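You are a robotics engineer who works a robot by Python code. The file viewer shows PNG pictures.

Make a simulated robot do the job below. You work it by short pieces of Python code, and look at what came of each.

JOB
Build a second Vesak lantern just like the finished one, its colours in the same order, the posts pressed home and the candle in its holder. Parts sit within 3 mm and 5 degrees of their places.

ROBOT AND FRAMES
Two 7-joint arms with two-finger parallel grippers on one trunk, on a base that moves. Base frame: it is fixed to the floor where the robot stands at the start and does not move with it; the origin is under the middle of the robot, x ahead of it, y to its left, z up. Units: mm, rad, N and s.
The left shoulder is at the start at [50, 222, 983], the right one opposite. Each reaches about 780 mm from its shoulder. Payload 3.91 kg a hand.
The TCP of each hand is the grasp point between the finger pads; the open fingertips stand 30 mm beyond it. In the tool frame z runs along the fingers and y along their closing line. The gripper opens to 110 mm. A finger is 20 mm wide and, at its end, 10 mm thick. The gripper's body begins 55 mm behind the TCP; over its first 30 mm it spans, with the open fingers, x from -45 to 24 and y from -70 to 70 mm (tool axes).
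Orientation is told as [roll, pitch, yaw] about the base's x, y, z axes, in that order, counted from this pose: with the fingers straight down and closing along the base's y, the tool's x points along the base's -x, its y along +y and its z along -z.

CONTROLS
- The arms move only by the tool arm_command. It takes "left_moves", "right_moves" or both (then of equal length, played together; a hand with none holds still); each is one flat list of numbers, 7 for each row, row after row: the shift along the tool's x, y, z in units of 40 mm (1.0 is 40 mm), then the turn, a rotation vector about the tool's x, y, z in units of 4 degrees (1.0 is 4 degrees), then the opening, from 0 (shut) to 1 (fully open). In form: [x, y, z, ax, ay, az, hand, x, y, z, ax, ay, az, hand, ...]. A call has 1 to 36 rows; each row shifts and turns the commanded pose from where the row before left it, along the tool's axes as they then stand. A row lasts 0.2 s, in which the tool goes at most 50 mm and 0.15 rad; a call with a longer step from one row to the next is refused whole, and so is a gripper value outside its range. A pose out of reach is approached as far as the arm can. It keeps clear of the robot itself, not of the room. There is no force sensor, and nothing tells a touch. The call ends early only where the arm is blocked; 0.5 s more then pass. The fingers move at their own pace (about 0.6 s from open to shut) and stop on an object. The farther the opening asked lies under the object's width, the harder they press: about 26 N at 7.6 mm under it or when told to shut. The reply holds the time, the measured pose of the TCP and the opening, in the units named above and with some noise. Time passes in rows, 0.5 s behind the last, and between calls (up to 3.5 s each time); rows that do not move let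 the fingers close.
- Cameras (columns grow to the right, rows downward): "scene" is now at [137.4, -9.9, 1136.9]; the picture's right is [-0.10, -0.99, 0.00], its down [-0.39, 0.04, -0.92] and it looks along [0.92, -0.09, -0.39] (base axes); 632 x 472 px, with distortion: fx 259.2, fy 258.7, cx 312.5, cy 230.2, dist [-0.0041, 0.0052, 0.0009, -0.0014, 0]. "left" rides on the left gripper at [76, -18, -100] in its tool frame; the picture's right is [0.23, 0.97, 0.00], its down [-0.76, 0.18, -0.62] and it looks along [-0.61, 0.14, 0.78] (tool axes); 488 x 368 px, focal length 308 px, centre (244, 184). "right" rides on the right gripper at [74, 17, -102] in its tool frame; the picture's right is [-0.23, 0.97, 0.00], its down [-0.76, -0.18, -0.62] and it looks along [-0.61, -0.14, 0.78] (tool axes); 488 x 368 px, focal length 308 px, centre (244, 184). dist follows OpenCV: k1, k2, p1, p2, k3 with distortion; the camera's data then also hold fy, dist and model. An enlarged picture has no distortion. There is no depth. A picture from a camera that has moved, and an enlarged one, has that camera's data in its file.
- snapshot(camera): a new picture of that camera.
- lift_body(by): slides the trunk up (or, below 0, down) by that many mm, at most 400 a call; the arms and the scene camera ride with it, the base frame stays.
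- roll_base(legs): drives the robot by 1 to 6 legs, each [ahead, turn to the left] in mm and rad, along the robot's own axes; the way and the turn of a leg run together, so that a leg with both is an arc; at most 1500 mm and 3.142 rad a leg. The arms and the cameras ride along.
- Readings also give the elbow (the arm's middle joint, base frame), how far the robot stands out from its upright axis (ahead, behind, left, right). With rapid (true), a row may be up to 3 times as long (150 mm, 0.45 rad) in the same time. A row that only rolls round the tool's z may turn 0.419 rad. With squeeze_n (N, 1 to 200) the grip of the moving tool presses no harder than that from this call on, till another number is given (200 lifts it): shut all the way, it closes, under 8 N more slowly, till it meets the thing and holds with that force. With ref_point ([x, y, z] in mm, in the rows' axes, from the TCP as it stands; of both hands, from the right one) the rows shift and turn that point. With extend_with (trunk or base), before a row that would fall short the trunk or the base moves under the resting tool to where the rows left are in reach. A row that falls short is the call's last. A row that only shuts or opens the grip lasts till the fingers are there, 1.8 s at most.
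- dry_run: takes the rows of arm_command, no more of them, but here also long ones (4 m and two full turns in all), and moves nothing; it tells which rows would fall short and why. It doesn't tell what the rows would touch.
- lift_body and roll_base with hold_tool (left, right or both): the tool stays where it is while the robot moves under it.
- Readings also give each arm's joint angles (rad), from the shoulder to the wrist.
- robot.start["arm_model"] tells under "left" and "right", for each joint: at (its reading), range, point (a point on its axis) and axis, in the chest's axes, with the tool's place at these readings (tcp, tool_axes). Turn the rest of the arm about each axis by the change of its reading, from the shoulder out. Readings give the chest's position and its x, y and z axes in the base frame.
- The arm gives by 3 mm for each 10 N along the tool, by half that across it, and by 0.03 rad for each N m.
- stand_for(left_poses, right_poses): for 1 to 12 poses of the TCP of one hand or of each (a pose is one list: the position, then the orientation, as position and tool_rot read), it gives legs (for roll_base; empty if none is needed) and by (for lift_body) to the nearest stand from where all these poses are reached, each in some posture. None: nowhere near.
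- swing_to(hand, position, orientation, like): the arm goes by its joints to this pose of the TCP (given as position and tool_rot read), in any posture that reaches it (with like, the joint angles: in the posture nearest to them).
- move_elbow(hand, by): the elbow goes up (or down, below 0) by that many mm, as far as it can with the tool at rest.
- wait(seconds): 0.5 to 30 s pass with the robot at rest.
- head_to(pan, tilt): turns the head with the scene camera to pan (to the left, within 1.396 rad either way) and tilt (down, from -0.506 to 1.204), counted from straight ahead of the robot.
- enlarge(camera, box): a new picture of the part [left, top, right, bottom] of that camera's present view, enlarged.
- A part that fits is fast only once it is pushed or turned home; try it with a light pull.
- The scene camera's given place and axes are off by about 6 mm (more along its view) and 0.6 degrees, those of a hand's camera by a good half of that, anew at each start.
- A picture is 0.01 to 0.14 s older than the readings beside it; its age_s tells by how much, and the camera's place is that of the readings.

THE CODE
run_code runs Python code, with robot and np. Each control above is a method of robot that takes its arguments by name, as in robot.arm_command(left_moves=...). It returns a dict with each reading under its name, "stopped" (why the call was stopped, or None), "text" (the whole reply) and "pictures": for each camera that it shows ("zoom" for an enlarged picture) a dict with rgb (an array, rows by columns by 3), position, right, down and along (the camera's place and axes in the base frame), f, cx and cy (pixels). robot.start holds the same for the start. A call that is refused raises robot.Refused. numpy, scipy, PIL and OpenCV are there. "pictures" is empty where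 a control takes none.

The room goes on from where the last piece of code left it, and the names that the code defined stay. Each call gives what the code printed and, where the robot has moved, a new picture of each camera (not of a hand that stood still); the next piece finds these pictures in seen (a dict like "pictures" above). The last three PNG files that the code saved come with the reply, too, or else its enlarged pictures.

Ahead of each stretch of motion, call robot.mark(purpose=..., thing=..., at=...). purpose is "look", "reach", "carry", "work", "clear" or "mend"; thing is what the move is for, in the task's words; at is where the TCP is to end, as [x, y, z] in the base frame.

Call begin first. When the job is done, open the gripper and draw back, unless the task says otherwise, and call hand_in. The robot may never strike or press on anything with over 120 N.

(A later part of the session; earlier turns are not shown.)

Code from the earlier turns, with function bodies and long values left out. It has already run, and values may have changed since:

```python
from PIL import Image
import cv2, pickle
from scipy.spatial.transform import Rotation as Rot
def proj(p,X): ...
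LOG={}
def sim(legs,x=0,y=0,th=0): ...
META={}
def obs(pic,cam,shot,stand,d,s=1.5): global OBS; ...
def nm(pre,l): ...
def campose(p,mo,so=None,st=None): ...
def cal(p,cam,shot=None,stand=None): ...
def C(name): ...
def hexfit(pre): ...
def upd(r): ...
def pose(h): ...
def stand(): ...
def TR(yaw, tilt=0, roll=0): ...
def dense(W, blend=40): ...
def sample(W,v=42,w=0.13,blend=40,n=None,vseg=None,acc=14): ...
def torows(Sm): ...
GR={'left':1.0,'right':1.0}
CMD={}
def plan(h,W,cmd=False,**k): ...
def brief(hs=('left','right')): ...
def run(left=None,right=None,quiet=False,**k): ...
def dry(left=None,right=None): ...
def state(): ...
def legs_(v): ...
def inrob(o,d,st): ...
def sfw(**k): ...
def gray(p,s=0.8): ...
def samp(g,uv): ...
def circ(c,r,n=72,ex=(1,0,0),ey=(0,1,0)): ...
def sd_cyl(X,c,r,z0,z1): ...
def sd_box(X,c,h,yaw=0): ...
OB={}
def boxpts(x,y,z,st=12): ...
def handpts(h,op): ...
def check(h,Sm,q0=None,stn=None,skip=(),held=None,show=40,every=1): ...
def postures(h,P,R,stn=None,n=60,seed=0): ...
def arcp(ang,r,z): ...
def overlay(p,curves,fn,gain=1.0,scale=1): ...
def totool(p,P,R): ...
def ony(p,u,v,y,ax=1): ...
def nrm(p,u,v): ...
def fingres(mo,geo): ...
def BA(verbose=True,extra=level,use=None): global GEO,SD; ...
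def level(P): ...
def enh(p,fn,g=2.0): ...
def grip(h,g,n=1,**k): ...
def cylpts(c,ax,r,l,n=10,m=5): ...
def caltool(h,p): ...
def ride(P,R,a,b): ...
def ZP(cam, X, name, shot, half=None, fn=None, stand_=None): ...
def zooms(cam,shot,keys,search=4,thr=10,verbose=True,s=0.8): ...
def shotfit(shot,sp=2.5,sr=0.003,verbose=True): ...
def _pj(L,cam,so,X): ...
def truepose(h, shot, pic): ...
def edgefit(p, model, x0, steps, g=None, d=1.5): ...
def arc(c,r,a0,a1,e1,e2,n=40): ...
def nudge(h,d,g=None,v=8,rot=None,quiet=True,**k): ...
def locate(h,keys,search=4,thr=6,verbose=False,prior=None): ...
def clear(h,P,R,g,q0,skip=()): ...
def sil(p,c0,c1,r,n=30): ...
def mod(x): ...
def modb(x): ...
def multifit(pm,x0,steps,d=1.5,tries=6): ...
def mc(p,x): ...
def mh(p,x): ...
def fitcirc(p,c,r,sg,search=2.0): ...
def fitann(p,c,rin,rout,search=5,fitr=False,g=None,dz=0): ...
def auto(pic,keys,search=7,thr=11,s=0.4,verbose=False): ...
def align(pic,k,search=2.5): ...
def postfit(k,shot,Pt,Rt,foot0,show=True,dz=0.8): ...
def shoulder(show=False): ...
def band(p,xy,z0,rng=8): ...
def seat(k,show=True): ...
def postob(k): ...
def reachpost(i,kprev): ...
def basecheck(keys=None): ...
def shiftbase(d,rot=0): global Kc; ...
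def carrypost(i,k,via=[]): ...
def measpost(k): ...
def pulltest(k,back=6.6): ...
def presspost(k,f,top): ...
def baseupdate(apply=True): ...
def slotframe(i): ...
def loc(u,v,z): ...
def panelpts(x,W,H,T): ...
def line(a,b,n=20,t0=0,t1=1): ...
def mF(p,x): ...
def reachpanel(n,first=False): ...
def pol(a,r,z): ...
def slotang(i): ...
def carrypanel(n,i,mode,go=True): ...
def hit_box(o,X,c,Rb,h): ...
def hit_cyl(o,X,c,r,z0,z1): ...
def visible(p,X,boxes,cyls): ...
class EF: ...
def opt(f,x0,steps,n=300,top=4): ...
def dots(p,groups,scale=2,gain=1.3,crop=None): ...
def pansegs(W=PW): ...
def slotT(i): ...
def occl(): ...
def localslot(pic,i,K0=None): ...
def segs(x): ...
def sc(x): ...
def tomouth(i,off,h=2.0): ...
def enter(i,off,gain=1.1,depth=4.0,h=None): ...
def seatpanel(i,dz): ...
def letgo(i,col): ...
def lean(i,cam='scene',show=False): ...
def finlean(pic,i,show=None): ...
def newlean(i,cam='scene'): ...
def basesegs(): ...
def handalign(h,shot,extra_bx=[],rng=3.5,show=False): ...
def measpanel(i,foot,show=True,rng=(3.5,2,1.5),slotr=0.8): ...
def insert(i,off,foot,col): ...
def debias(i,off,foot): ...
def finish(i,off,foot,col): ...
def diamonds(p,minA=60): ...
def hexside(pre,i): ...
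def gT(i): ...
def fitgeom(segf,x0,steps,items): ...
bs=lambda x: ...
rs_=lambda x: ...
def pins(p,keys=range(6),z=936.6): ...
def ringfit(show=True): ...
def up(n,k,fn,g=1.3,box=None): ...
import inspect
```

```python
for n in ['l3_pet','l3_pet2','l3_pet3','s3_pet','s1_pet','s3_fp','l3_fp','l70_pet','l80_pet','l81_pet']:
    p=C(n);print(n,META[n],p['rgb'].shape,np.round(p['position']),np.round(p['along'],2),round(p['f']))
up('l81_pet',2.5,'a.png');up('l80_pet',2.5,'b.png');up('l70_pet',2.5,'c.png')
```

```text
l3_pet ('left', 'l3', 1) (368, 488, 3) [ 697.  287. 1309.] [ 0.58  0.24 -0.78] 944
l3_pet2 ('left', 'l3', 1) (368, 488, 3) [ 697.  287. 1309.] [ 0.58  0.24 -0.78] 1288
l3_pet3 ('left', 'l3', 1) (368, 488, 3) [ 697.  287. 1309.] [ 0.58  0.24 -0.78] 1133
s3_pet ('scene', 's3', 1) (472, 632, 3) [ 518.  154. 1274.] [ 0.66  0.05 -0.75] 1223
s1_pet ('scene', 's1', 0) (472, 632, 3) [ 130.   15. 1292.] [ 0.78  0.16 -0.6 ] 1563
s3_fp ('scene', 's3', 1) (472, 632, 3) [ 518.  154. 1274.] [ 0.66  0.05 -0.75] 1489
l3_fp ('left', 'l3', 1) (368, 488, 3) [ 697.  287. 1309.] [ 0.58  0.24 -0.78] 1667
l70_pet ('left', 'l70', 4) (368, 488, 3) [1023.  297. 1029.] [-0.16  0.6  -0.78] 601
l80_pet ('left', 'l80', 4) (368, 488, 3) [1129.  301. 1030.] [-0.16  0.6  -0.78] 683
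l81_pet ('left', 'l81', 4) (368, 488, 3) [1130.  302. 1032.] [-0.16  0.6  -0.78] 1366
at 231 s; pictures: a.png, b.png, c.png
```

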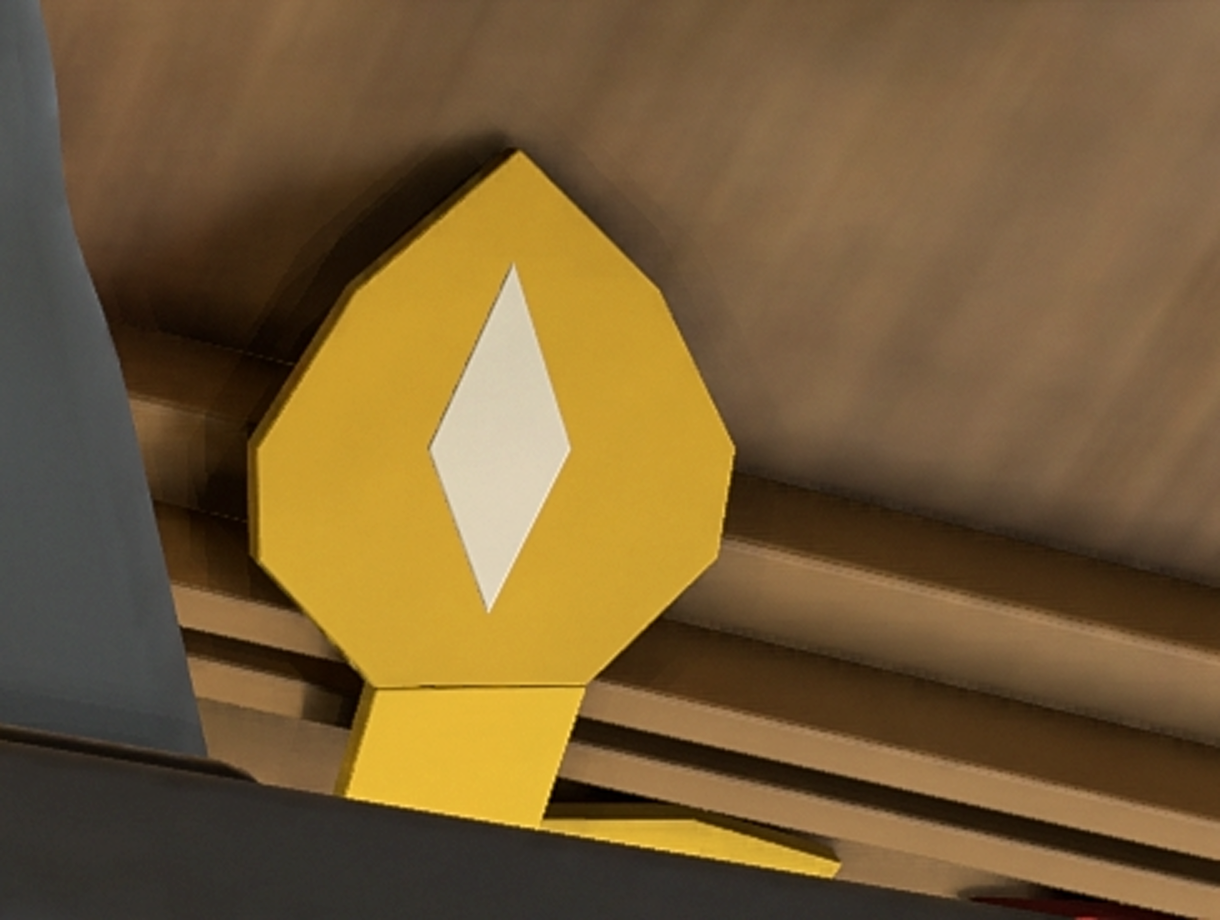

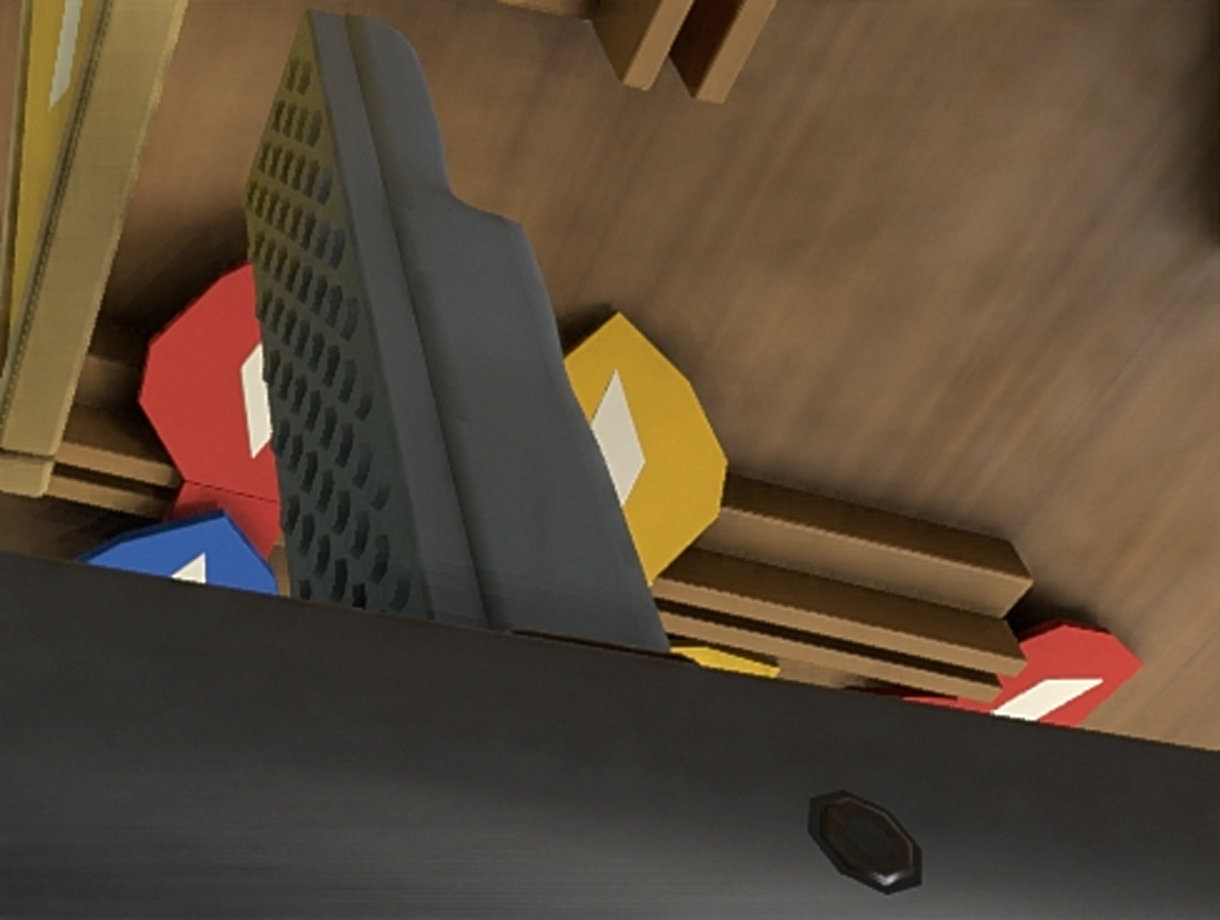

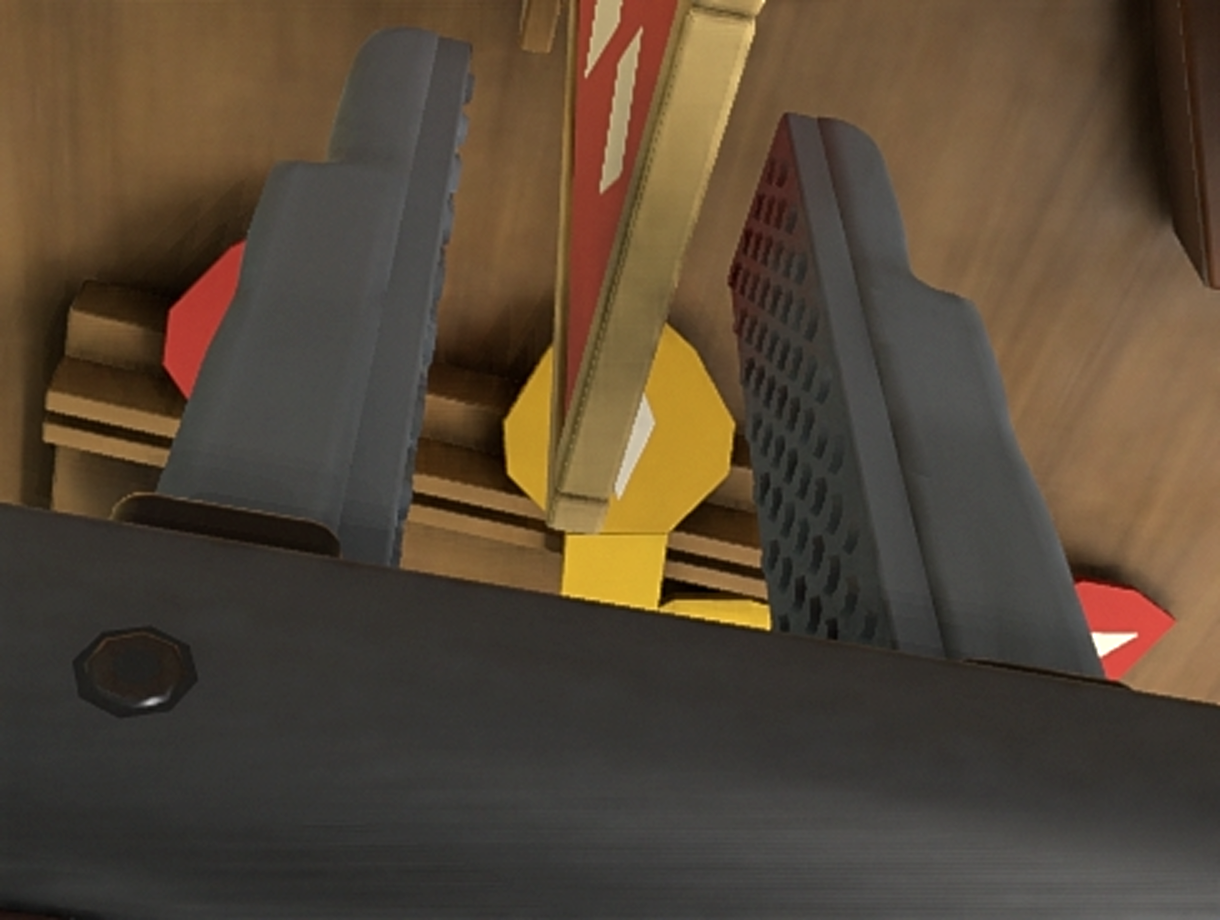

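```python
up('l3_pet',2.5,'a.png');up('s3_pet',2,'b.png');up('s1_pet',2,'c.png')
```

```text
at 231 s; pictures: a.png, b.png, c.png
```

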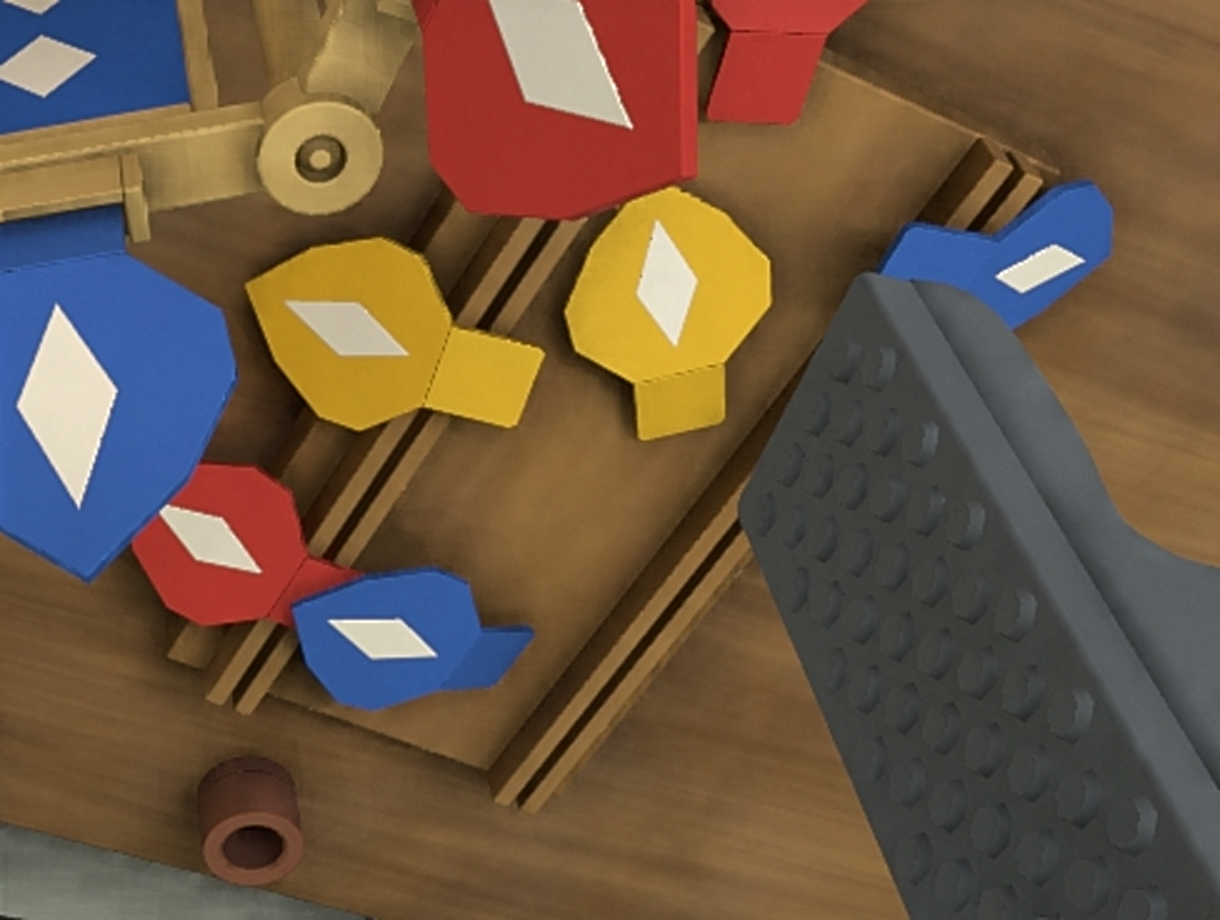

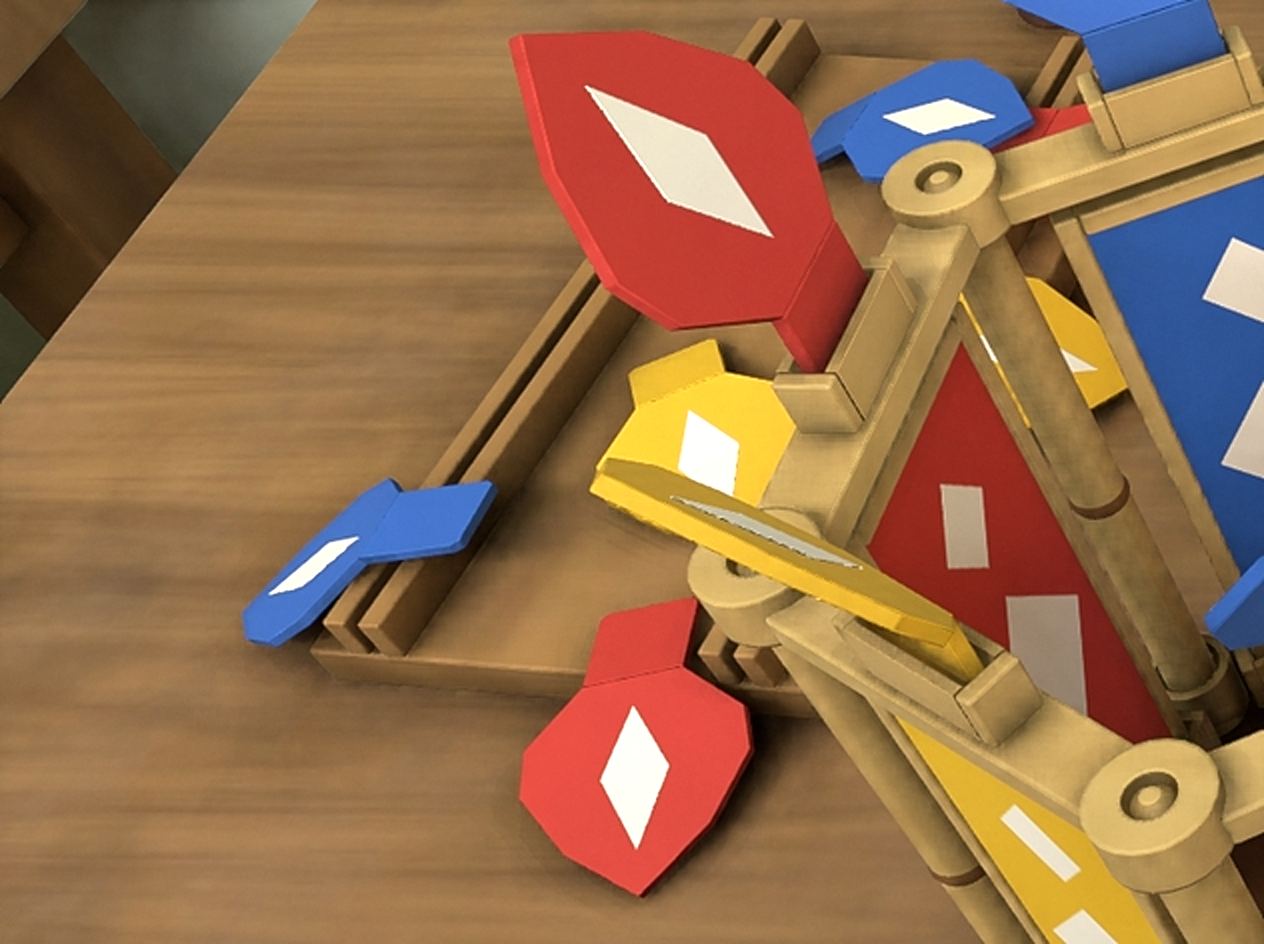

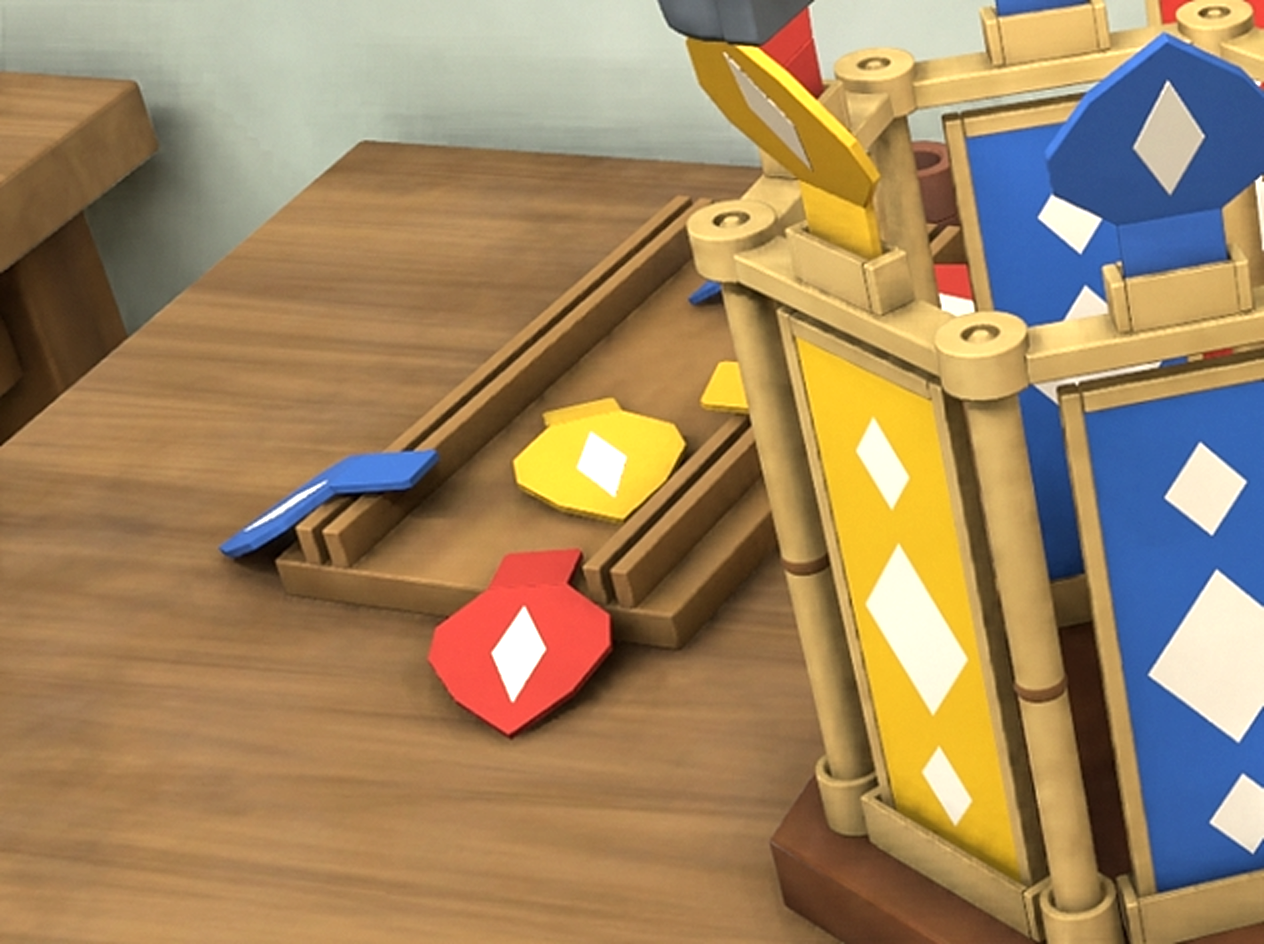

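```python
up('l3_pet2',2.5,'a.png');up('l3_pet3',2.5,'b.png');up('l3_fp',2.5,'c.png')
```

```text
at 231 s; pictures: a.png, b.png, c.png
```

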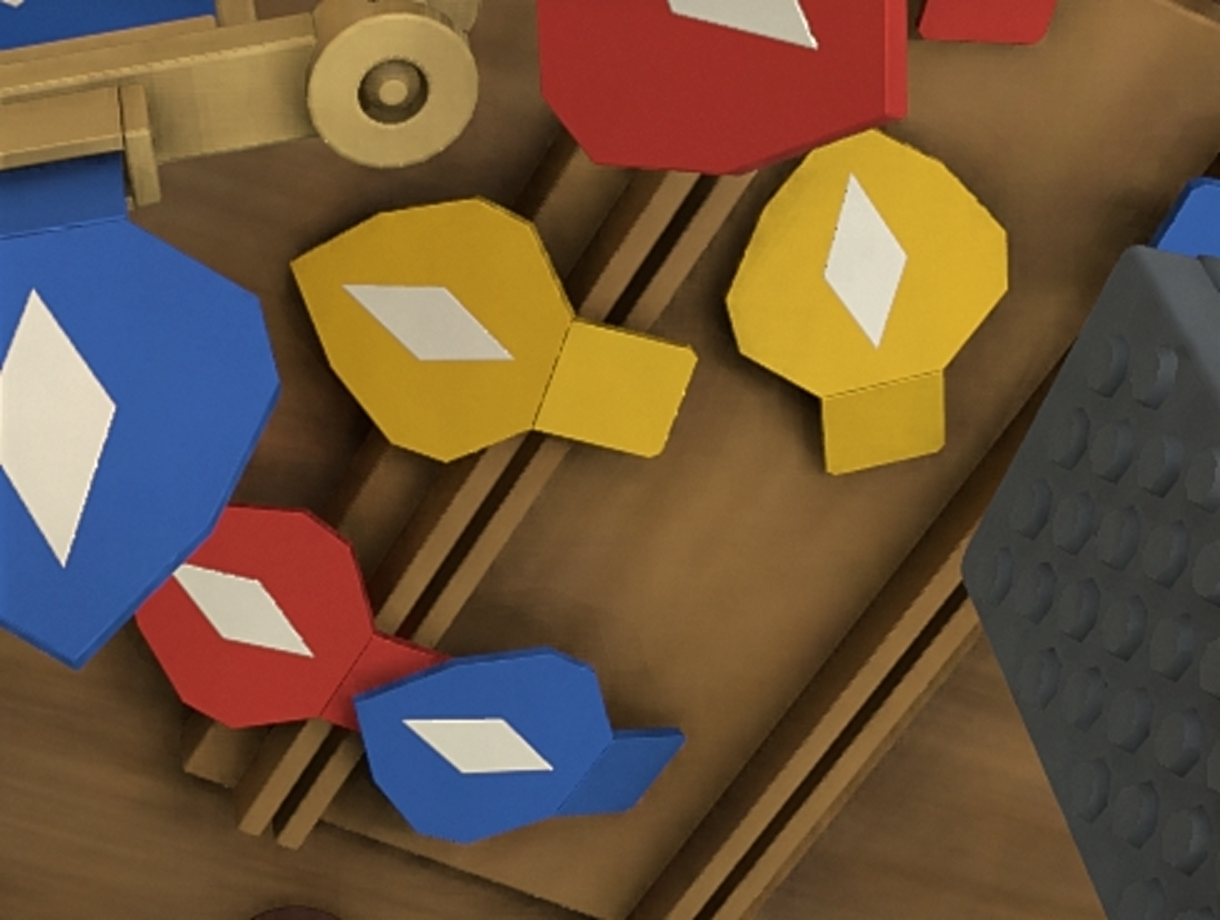

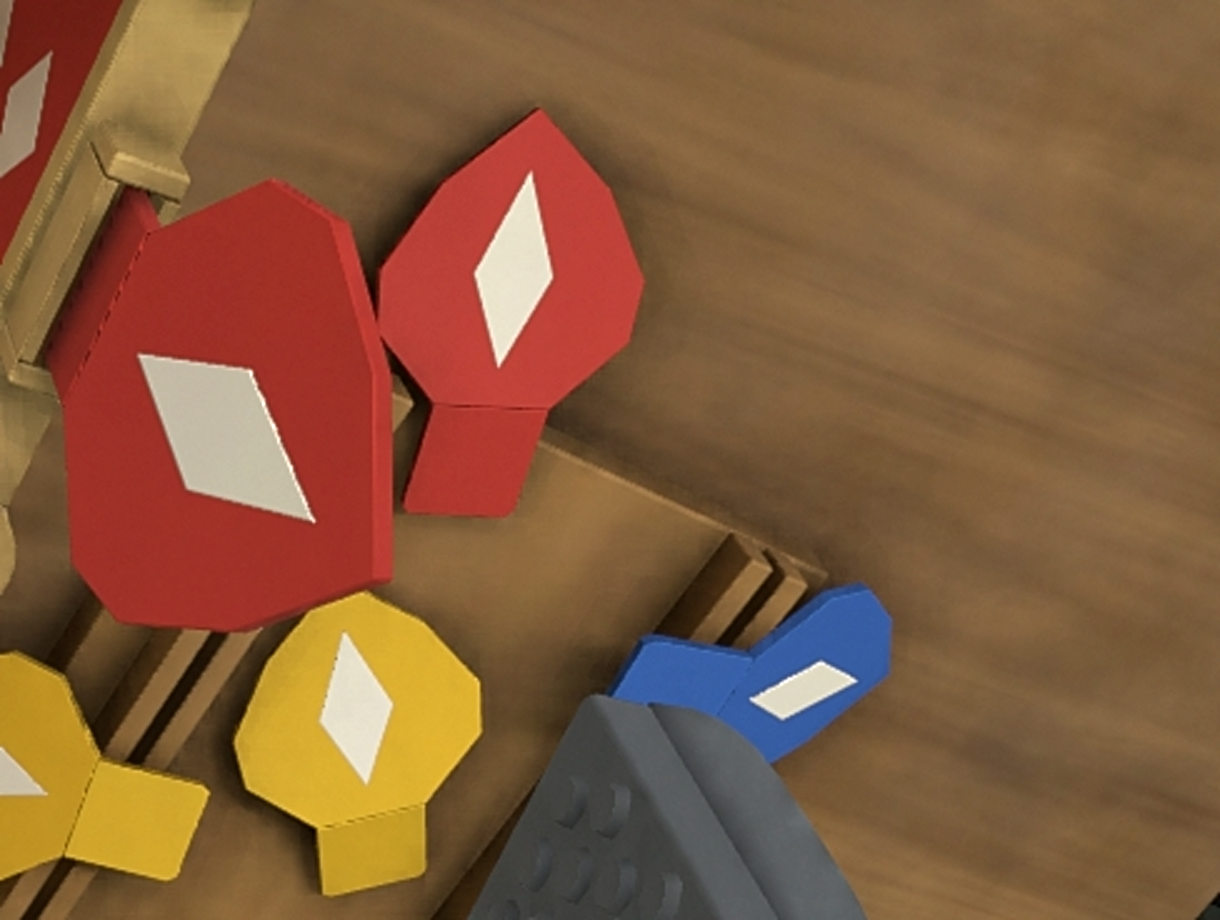

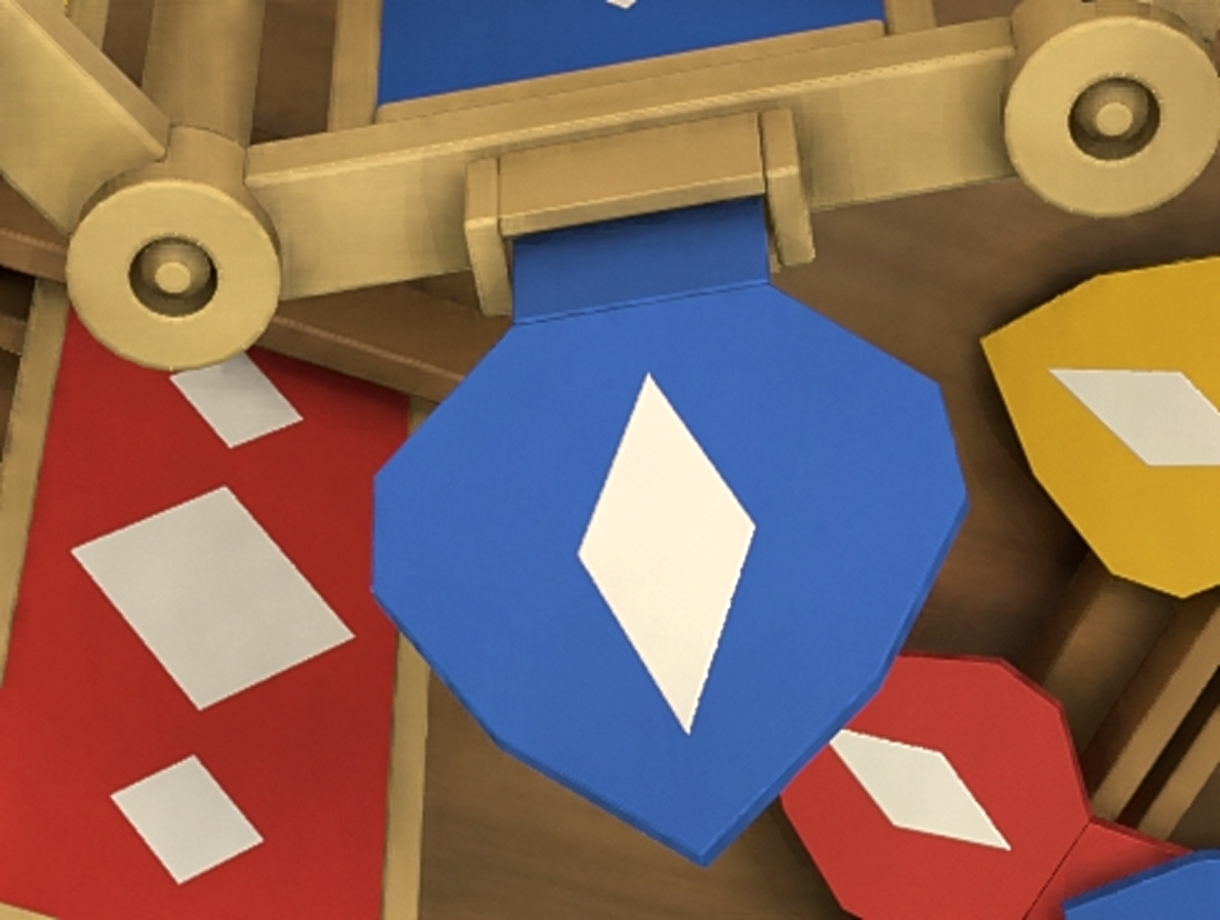

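```python
from scipy.optimize import least_squares
SH=dict(w0=12,s1=13,w1=26,s2=26,w2=27.5,s3=43,w3=17.5,s4=58,d0=8,dm=27,dw=8,d1=46,L=24,b=np.radians(25))
TH=3.0
# petal frame: origin neck centre on mid-thickness, Z up along the tab, Y outward (blade leans to +Y), X=YxZ ; face=-1 inner(convex) face
def bl(x,s,face,S=None):
    S=S or SH;b=S['b'];return np.array([x,s*np.sin(b)+face*TH/2*np.cos(b),s*np.cos(b)-face*TH/2*np.sin(b)])
def pv(name,face=-1,S=None):
    S=S or SH;sg={'+':1,'-':-1}.get(name[-1],0);k=name.rstrip('+-')
    if k=='tip': return bl(0,S['s4'],face,S)
    if k=='n': return bl(sg*S['w0'],0,face,S)
    if k in('1','2','3'): return bl(sg*S['w'+k],S['s'+k],face,S)
    if k=='t': return np.array([sg*S['w0'],face*TH/2,-S['L']])
    if k in('d0','d1'): return bl(0,S[k],face,S)
    if k=='dm': return bl(sg*S['dw'],S['dm'],face,S)
# looking at the inner face with the tip up: +X is to the right
PK={ 'YA':[('l81_pet',2.5,{'tip':(519,151),'3-':(356,291),'3+':(661,291),'2-':(258,447),'2+':(735,447),'1-':(258,557),'1+':(718,556),'n-':(374,687),'n+':(586,685),'d1':(514,262),'dm-':(429,447),'dm+':(571,448),'d0':(488,613)}),
            ('l3_pet2',2.5,{'tip':(291,265),'3+':(378,213),'3-':(330,365),'2+':(478,199),'2-':(390,443),'1+':(530,223),'1-':(445,462),'n+':(572,320),'n-':(534,429),'t+':(697,350),'t-':(657,458),'d1':(343,285),'dm+':(445,288),'dm-':(419,360),'d0':(515,359)})],
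 'RB':[('l3_pet3',2.5,{'tip':(540,109),'3-':(443,186),'3+':(611,188),'2-':(381,270),'2+':(644,279),'1-':(383,335),'1+':(630,344),'n-':(433,404),'n+':(549,409),'t-':(403,514),'t+':(513,518),'d1':(532,171),'dm-':(474,274),'dm+':(553,276),'d0':(499,367)}),
       ('s3_pet',2,{'tip':(641,893),'2+':(521,793),'1+':(524,748),'2-':(750,750),'1-':(747,709),'n+':(583,686),'n-':(686,666),'t+':(601,617),'t-':(698,598),'d1':(637,849),'dm+':(600,781),'dm-':(670,768),'d0':(633,706)}),
       ('s1_pet',2,{'tip':(511,735),'d1':(513,702),'d0':(525,605),'dm+':(491,654),'dm-':(546,650),'t+':(504,553),'t-':(582,548)})],
 'YB':[('l3_pet2',2.5,{'3+':(938,163),'2+':(1006,230),'1+':(1007,293),'2-':(726,298),'1-':(738,352),'n-':(822,398),'n+':(943,371),'t-':(828,475),'t+':(945,449),'d1':(851,174),'dm-':(824,274),'dm+':(907,256),'d0':(878,348)}),
       ('s3_pet',2,{'n+':(637,406),'n-':(724,372),'t+':(628,372),'t-':(715,339),'d0':(687,409),'dm+':(678,467),'dm-':(739,444)}),
       ('s1_pet',2,{'d0':(592,431),'dm+':(576,466),'dm-':(628,460),'d1':(617,497),'2+':(514,463)})],
 'BA':[('l3_pet2',2.5,{'tip':(356,703),'3+':(455,662),'2+':(552,652),'1+':(598,669),'n+':(611,738),'t+':(684,735),'t-':(633,810),'n-':(553,816),'1-':(467,843),'2-':(417,834),'3-':(372,778),'d1':(403,719),'dm+':(503,718),'dm-':(463,772),'d0':(554,771)}),
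       ('s3_pet',2,{'tip':(1033,121),'d1':(995,116),'d0':(883,118),'dm-':(946,98),'dm+':(930,135),'2-':(978,59),'1-':(936,60)})],
 'RA':[('l3_pet2',2.5,{'3+':(230,505),'2+':(305,511),'1+':(350,545),'n+':(374,633),'n-':(322,717),'1-':(232,728),'2-':(184,701),'dm+':(259,579),'dm-':(223,637),'d0':(315,657)}),
       ('l80_pet',2.5,{'2-':(150,342),'1-':(140,400),'n-':(185,483),'d0':(253,457),'dm-':(241,364)})],
 'BB':[('s3_pet',2,{'d0':(359,537),'d1':(270,595),'dm-':(329,541),'dm+':(301,589),'n-':(402,492),'n+':(364,558),'t-':(492,481),'t+':(461,546)}),
       ('l3_pet3',2.5,{'d0':(750,698),'d1':(858,681),'dm+':(821,660),'dm-':(785,720),'n+':(754,656),'t+':(645,641)}),
       ('s1_pet',2,{'t-':(436,450),'t+':(414,484),'n+':(326,485),'n-':(349,453)})],
 'FB':[('l3_fp',2.5,{'n+':(513,324),'n-':(770,283),'1+':(374,478),'1-':(938,384),'2+':(372,590),'2-':(967,497),'3+':(495,740),'3-':(878,688),'tip':(703,860),'d0':(649,373),'dm+':(579,554),'dm-':(755,527),'d1':(689,735)}),
       ('s3_fp',2,{'tip':(335,115),'3-':(260,245),'3+':(487,179),'2-':(238,372),'2+':(593,268),'1-':(282,447),'1+':(613,345),'n-':(411,503),'n+':(558,456),'d1':(368,193),'dm-':(366,335),'dm+':(471,304),'d0':(464,431)})]}
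def lying(P,ang):
    # tab points along ang, inner face up
    Zp=-np.array([np.cos(ang),np.sin(ang),0]);Yp=np.array([0,0,-1.]);return np.array(P,float),np.c_[np.cross(Yp,Zp),Yp,Zp]
def standing(P,ang):
    Yp=np.array([np.cos(ang),np.sin(ang),0]);Zp=np.array([0,0,1.]);return np.array(P,float),np.c_[np.cross(Yp,Zp),Yp,Zp]
PP={'YA':lying((960,525,770),1.57),'RB':lying((860,558,760),0),'YB':lying((945,580,760),0),'BA':lying((1060,580,765),1.57),'RA':lying((1050,520,770),1.4),'BB':lying((875,640,770),-1.57),'FB':standing((880,340,968),0.2)}
keys=list(PP);sk=list(SH)
def unpack(x):
    S=dict(zip(sk,x[:len(sk)]));o={}
    for i,k in enumerate(keys):
        v=x[len(sk)+6*i:len(sk)+6*i+6];o[k]=(PP[k][0]+v[:3],Rot.from_rotvec(v[3:]).as_matrix()@PP[k][1])
    return S,o
CC={n:C(n) for k in PK for n,_,_ in PK[k]}
def res(x,det=False):
    S,o=unpack(x);r=[]
    for k in keys:
        for n,sc,d in PK[k]:
            p=CC[n];X=np.array([pv(a,-1,S) for a in d])@o[k][1].T+o[k][0];e=proj(p,X)-((np.array(list(d.values()))+.5)/sc-.5)
            if det: print(k,n,np.round(np.abs(e).max(1),1))
            r.append(e.ravel())
    return np.concatenate(r)
x0=np.r_[[SH[k] for k in sk],np.zeros(6*len(keys))]
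s=least_squares(res,x0,loss='soft_l1',x_scale='jac');S_,o=unpack(s.x);res(s.x,True)
print({k:round(float(v),2) for k,v in S_.items()},np.degrees(S_['b']))
for k in keys:
    P,R=o[k];print(k,P.round(1),'tabdir',np.degrees(np.arctan2(-R[1,2],-R[0,2])).round(1),'tab rise',np.degrees(np.arcsin(-R[2,2])).round(1),'roll',np.degrees(np.arcsin(R[2,0])).round(1),'tip',(R@pv('tip',1,S_)+P).round(1),'tabend',(R@pv('t+',1,S_)+P)[2].round(1),(R@pv('t-',1,S_)+P)[2].round(1))
```

```text
YA l81_pet [2.  2.7 2.4 0.5 1.6 0.5 1.1 1.3 1.7 0.6 0.7 1.4 0.8]
YA l3_pet2 [1.3 2.5 2.8 1.2 2.6 2.8 3.1 2.4 1.9 2.5 2.5 2.3 1.9 2.4 2.5]
RB l3_pet3 [0.2 1.5 1.3 0.6 1.3 3.  1.2 0.2 1.  2.1 1.5 1.  0.5 0.7 1.1]
RB s3_pet [1.7 2.4 1.6 0.6 1.9 0.7 0.8 1.  0.8 0.5 0.7 1.2 0.9]
RB s1_pet [1.9 0.8 1.1 0.1 0.2 0.6 0.9]
YB l3_pet2 [2.2 1.4 1.1 0.4 0.5 0.9 0.8 0.1 0.4 0.2 0.7 0.2 0.8]
YB s3_pet [0.9 1.1 1.1 1.5 1.4 0.2 0.7]
YB s1_pet [0.8 0.4 1.8 1.5 8.2]
BA l3_pet2 [0.3 0.6 1.  1.4 0.7 1.9 2.5 0.7 0.1 0.6 0.7 0.4 0.5 0.6 2. ]
BA s3_pet [2.1 0.5 0.3 1.  2.5 1.8 0.9]
RA l3_pet2 [7.4 0.4 0.6 0.4 1.3 0.1 0.5 0.6 0.5 0.8]
RA l80_pet [0.5 0.6 0.8 0.5 0.7]
BB s3_pet [10.4 14.6  1.8  1.2 11.6 14.   2.1  1.7]
BB l3_pet3 [ 7.5  9.1  0.1  0.3 11.6  0.7]
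BB s1_pet [ 1.2  3.9 13.8 13.4]
FB l3_fp [0.5 1.1 1.5 0.2 0.6 0.1 0.7 2.6 0.6 0.4 1.2 1.  0.5]
FB s3_fp [0.6 1.  0.2 1.  0.1 1.  0.7 1.1 0.6 0.4 0.5 0.5 0.6]
{'w0': 11.86, 's1': 13.9, 'w1': 25.94, 's2': 25.99, 'w2': 26.98, 's3': 43.1, 'w3': 17.01, 's4': 57.73, 'd0': 7.88, 'dm': 25.94, 'dw': 8.03, 'd1': 45.67, 'L': 23.74, 'b': 0.35} 20.030393897640142
YA [958.6 526.8 772.7] tabdir 100.7 tab rise 9.5 roll -6.9 tip [970.4 478.7 743. ] tabend 773.7 776.6
RB [849.2 562.  756.5] tabdir 19.8 tab rise -3.5 roll 0.6 tip [797.5 543.6 738.6] tabend 753.7 753.4
YB [940.4 590.9 761.4] tabdir 39.0 tab rise -13.8 roll 1.2 tip [895.6 555.3 753.7] tabend 754.5 754.0
BA [1047.6  583.2  766.8] tabdir 86.9 tab rise -26.3 roll -0.7 tip [1044.8  525.7  771.7] tabend 754.8 755.1
RA [1040.3  522.5  771.1] tabdir 87.9 tab rise 3.9 roll -0.3 tip [1038.5  470.4  746.3] tabend 771.2 771.3
BB [883.6 639.3 762.6] tabdir -77.1 tab rise 27.3 roll 3.4 tip [872.1 695.6 756.7] tabend 775.6 774.1
FB [870.9 370.8 968.4] tabdir -146.4 tab rise -83.4 roll 0.1 tip [ 893.7  385.7 1019.4] tabend 944.7 944.7
at 231 s; pictures: none, as the robot has not moved
```

```python
sw=lambda a:a[:-1]+{'+':'-','-':'+'}[a[-1]] if a[-1] in '+-' else a
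PK['BB']=[(n,sc,{sw(a):v for a,v in d.items()}) for n,sc,d in PK['BB']]
PK['RA'][0][2].pop('3+');PK['YB'][2][2].pop('2+')
s=least_squares(res,x0,loss='soft_l1',x_scale='jac');S_,o=unpack(s.x);res(s.x,True)
print({k:round(float(v),2) for k,v in S_.items()},np.degrees(S_['b']))
SH.update(w0=12,s1=14,w1=26,s2=26,w2=27,s3=43,w3=17,s4=58,d0=8,dm=26,dw=8,d1=46,L=24,b=np.radians(20))
PP.update(o)
def pinfo(k,T=None):
    P,R=T or PP[k];w=lambda a,f=1:(R@pv(a,f)+P)
    print(k,P.round(1),'tabdir',np.degrees(np.arctan2(-R[1,2],-R[0,2])).round(1),'tab rise',np.degrees(np.arcsin(-R[2,2])).round(1),'roll',np.degrees(np.arcsin(R[2,0])).round(1),'| under: tip',w('tip').round(1),'2+-',w('2+')[2].round(1),w('2-')[2].round(1),'tab end',w('t+')[2].round(1),w('t-')[2].round(1))
for k in keys: pinfo(k)
ORD=['n+','1+','2+','3+','tip','3-','2-','1-','n-']
def pcurves(T,face=-1):
    P,R=T;f=lambda L:np.array([pv(a,face) for a in L])@R.T+P
    return [f(ORD),f(['n+','n-','t-','t+']),f(['d0','dm+','d1','dm-'])]
allc=sum([pcurves(PP[k]) for k in keys],[])
overlay(C('l3_pet'),allc,'a.png',1.3,2.5);overlay(C('s3_pet'),allc,'b.png',1.2,2);overlay(C('s1_pet'),allc,'c.png',1.2,2)
```

```text
YA l81_pet [1.8 3.  2.5 0.7 1.4 0.6 0.9 1.4 1.4 0.6 0.8 1.5 0.8]
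YA l3_pet2 [1.4 2.3 2.9 1.6 2.4 3.2 2.5 2.  1.5 2.3 1.6 2.5 1.6 2.1 2. ]
RB l3_pet3 [0.5 1.8 1.  0.7 1.3 2.7 0.6 0.5 0.3 2.  1.3 1.4 0.5 0.6 0.6]
RB s3_pet [1.3 2.2 1.2 0.5 2.1 0.5 1.8 0.3 0.4 0.5 0.5 1.2 0.5]
RB s1_pet [1.4 0.7 0.6 0.3 0.3 0.3 0.5]
YB l3_pet2 [1.7 1.2 0.9 0.4 0.7 0.1 0.2 0.6 0.5 0.5 0.6 0.4 0.5]
YB s3_pet [0.8 0.4 0.3 0.5 1.  0.6 0.5]
YB s1_pet [1.  0.9 1.4 1.2]
BA l3_pet2 [0.3 0.4 1.  1.3 0.8 0.9 2.3 0.4 0.6 0.4 0.6 0.4 0.4 0.4 1.3]
BA s3_pet [1.3 1.  0.7 1.  2.5 1.8 0.8]
RA l3_pet2 [0.6 0.4 0.3 1.3 0.1 0.5 0.4 0.5 0.9]
RA l80_pet [0.6 0.6 0.8 0.5 0.6]
BB s3_pet [0.  1.1 0.8 0.7 2.9 1.8 0.8 0.6]
BB l3_pet3 [0.4 0.5 0.3 0.5 0.7 0.8]
BB s1_pet [0.1 3.2 1.8 5.3]
FB l3_fp [0.6 1.2 1.5 0.2 0.7 0.2 0.8 2.4 0.8 0.4 1.3 1.  0.4]
FB s3_fp [0.7 1.1 0.3 1.  0.2 1.  0.6 1.  0.6 0.5 0.5 0.5 0.6]
{'w0': 11.82, 's1': 13.91, 'w1': 25.91, 's2': 25.98, 'w2': 26.96, 's3': 43.11, 'w3': 17.01, 's4': 57.63, 'd0': 7.9, 'dm': 25.95, 'dw': 8.03, 'd1': 45.61, 'L': 24.75, 'b': 0.47} 26.782127402232
YA [958.8 526.6 773. ] tabdir 99.7 tab rise 3.2 roll -6.9 | under: tip [970.3 475.1 748.9] 2+- 758.2 764.7 tab end 771.4 774.3
RB [848.9 561.7 757.8] tabdir 20.1 tab rise -8.1 roll 1.1 | under: tip [795.7 542.8 744.3] 2+- 751.4 750.4 tab end 753.1 752.7
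YB [940.5 591.1 762. ] tabdir 39.1 tab rise -18.2 roll 1.1 | under: tip [895.3 554.9 758.7] 2+- 760.2 759.1 tab end 753.3 752.8
BA [1048.   583.5  766.9] tabdir 86.6 tab rise -32.0 roll -0.9 | under: tip [1045.   526.6  777.5] 2+- 770.4 771.2 tab end 752.7 753.1
RA [1040.3  522.4  771.1] tabdir 88.0 tab rise -2.7 roll -0.4 | under: tip [1038.5  467.5  752.5] 2+- 761.8 762.2 tab end 768.4 768.5
BB [883.3 641.4 768.9] tabdir -79.5 tab rise 3.1 roll -3.6 | under: tip [872.3 693.1 744.8] 2+- 755.6 759.0 tab end 767.9 769.5
FB [870.8 370.8 968.5] tabdir -78.0 tab rise -89.9 roll 0.1 | under: tip [ 888.6  382.4 1022.5] 2+- 992.4 992.4 tab end 944.5 944.5
at 231 s; pictures: a.png, b.png, c.png
```

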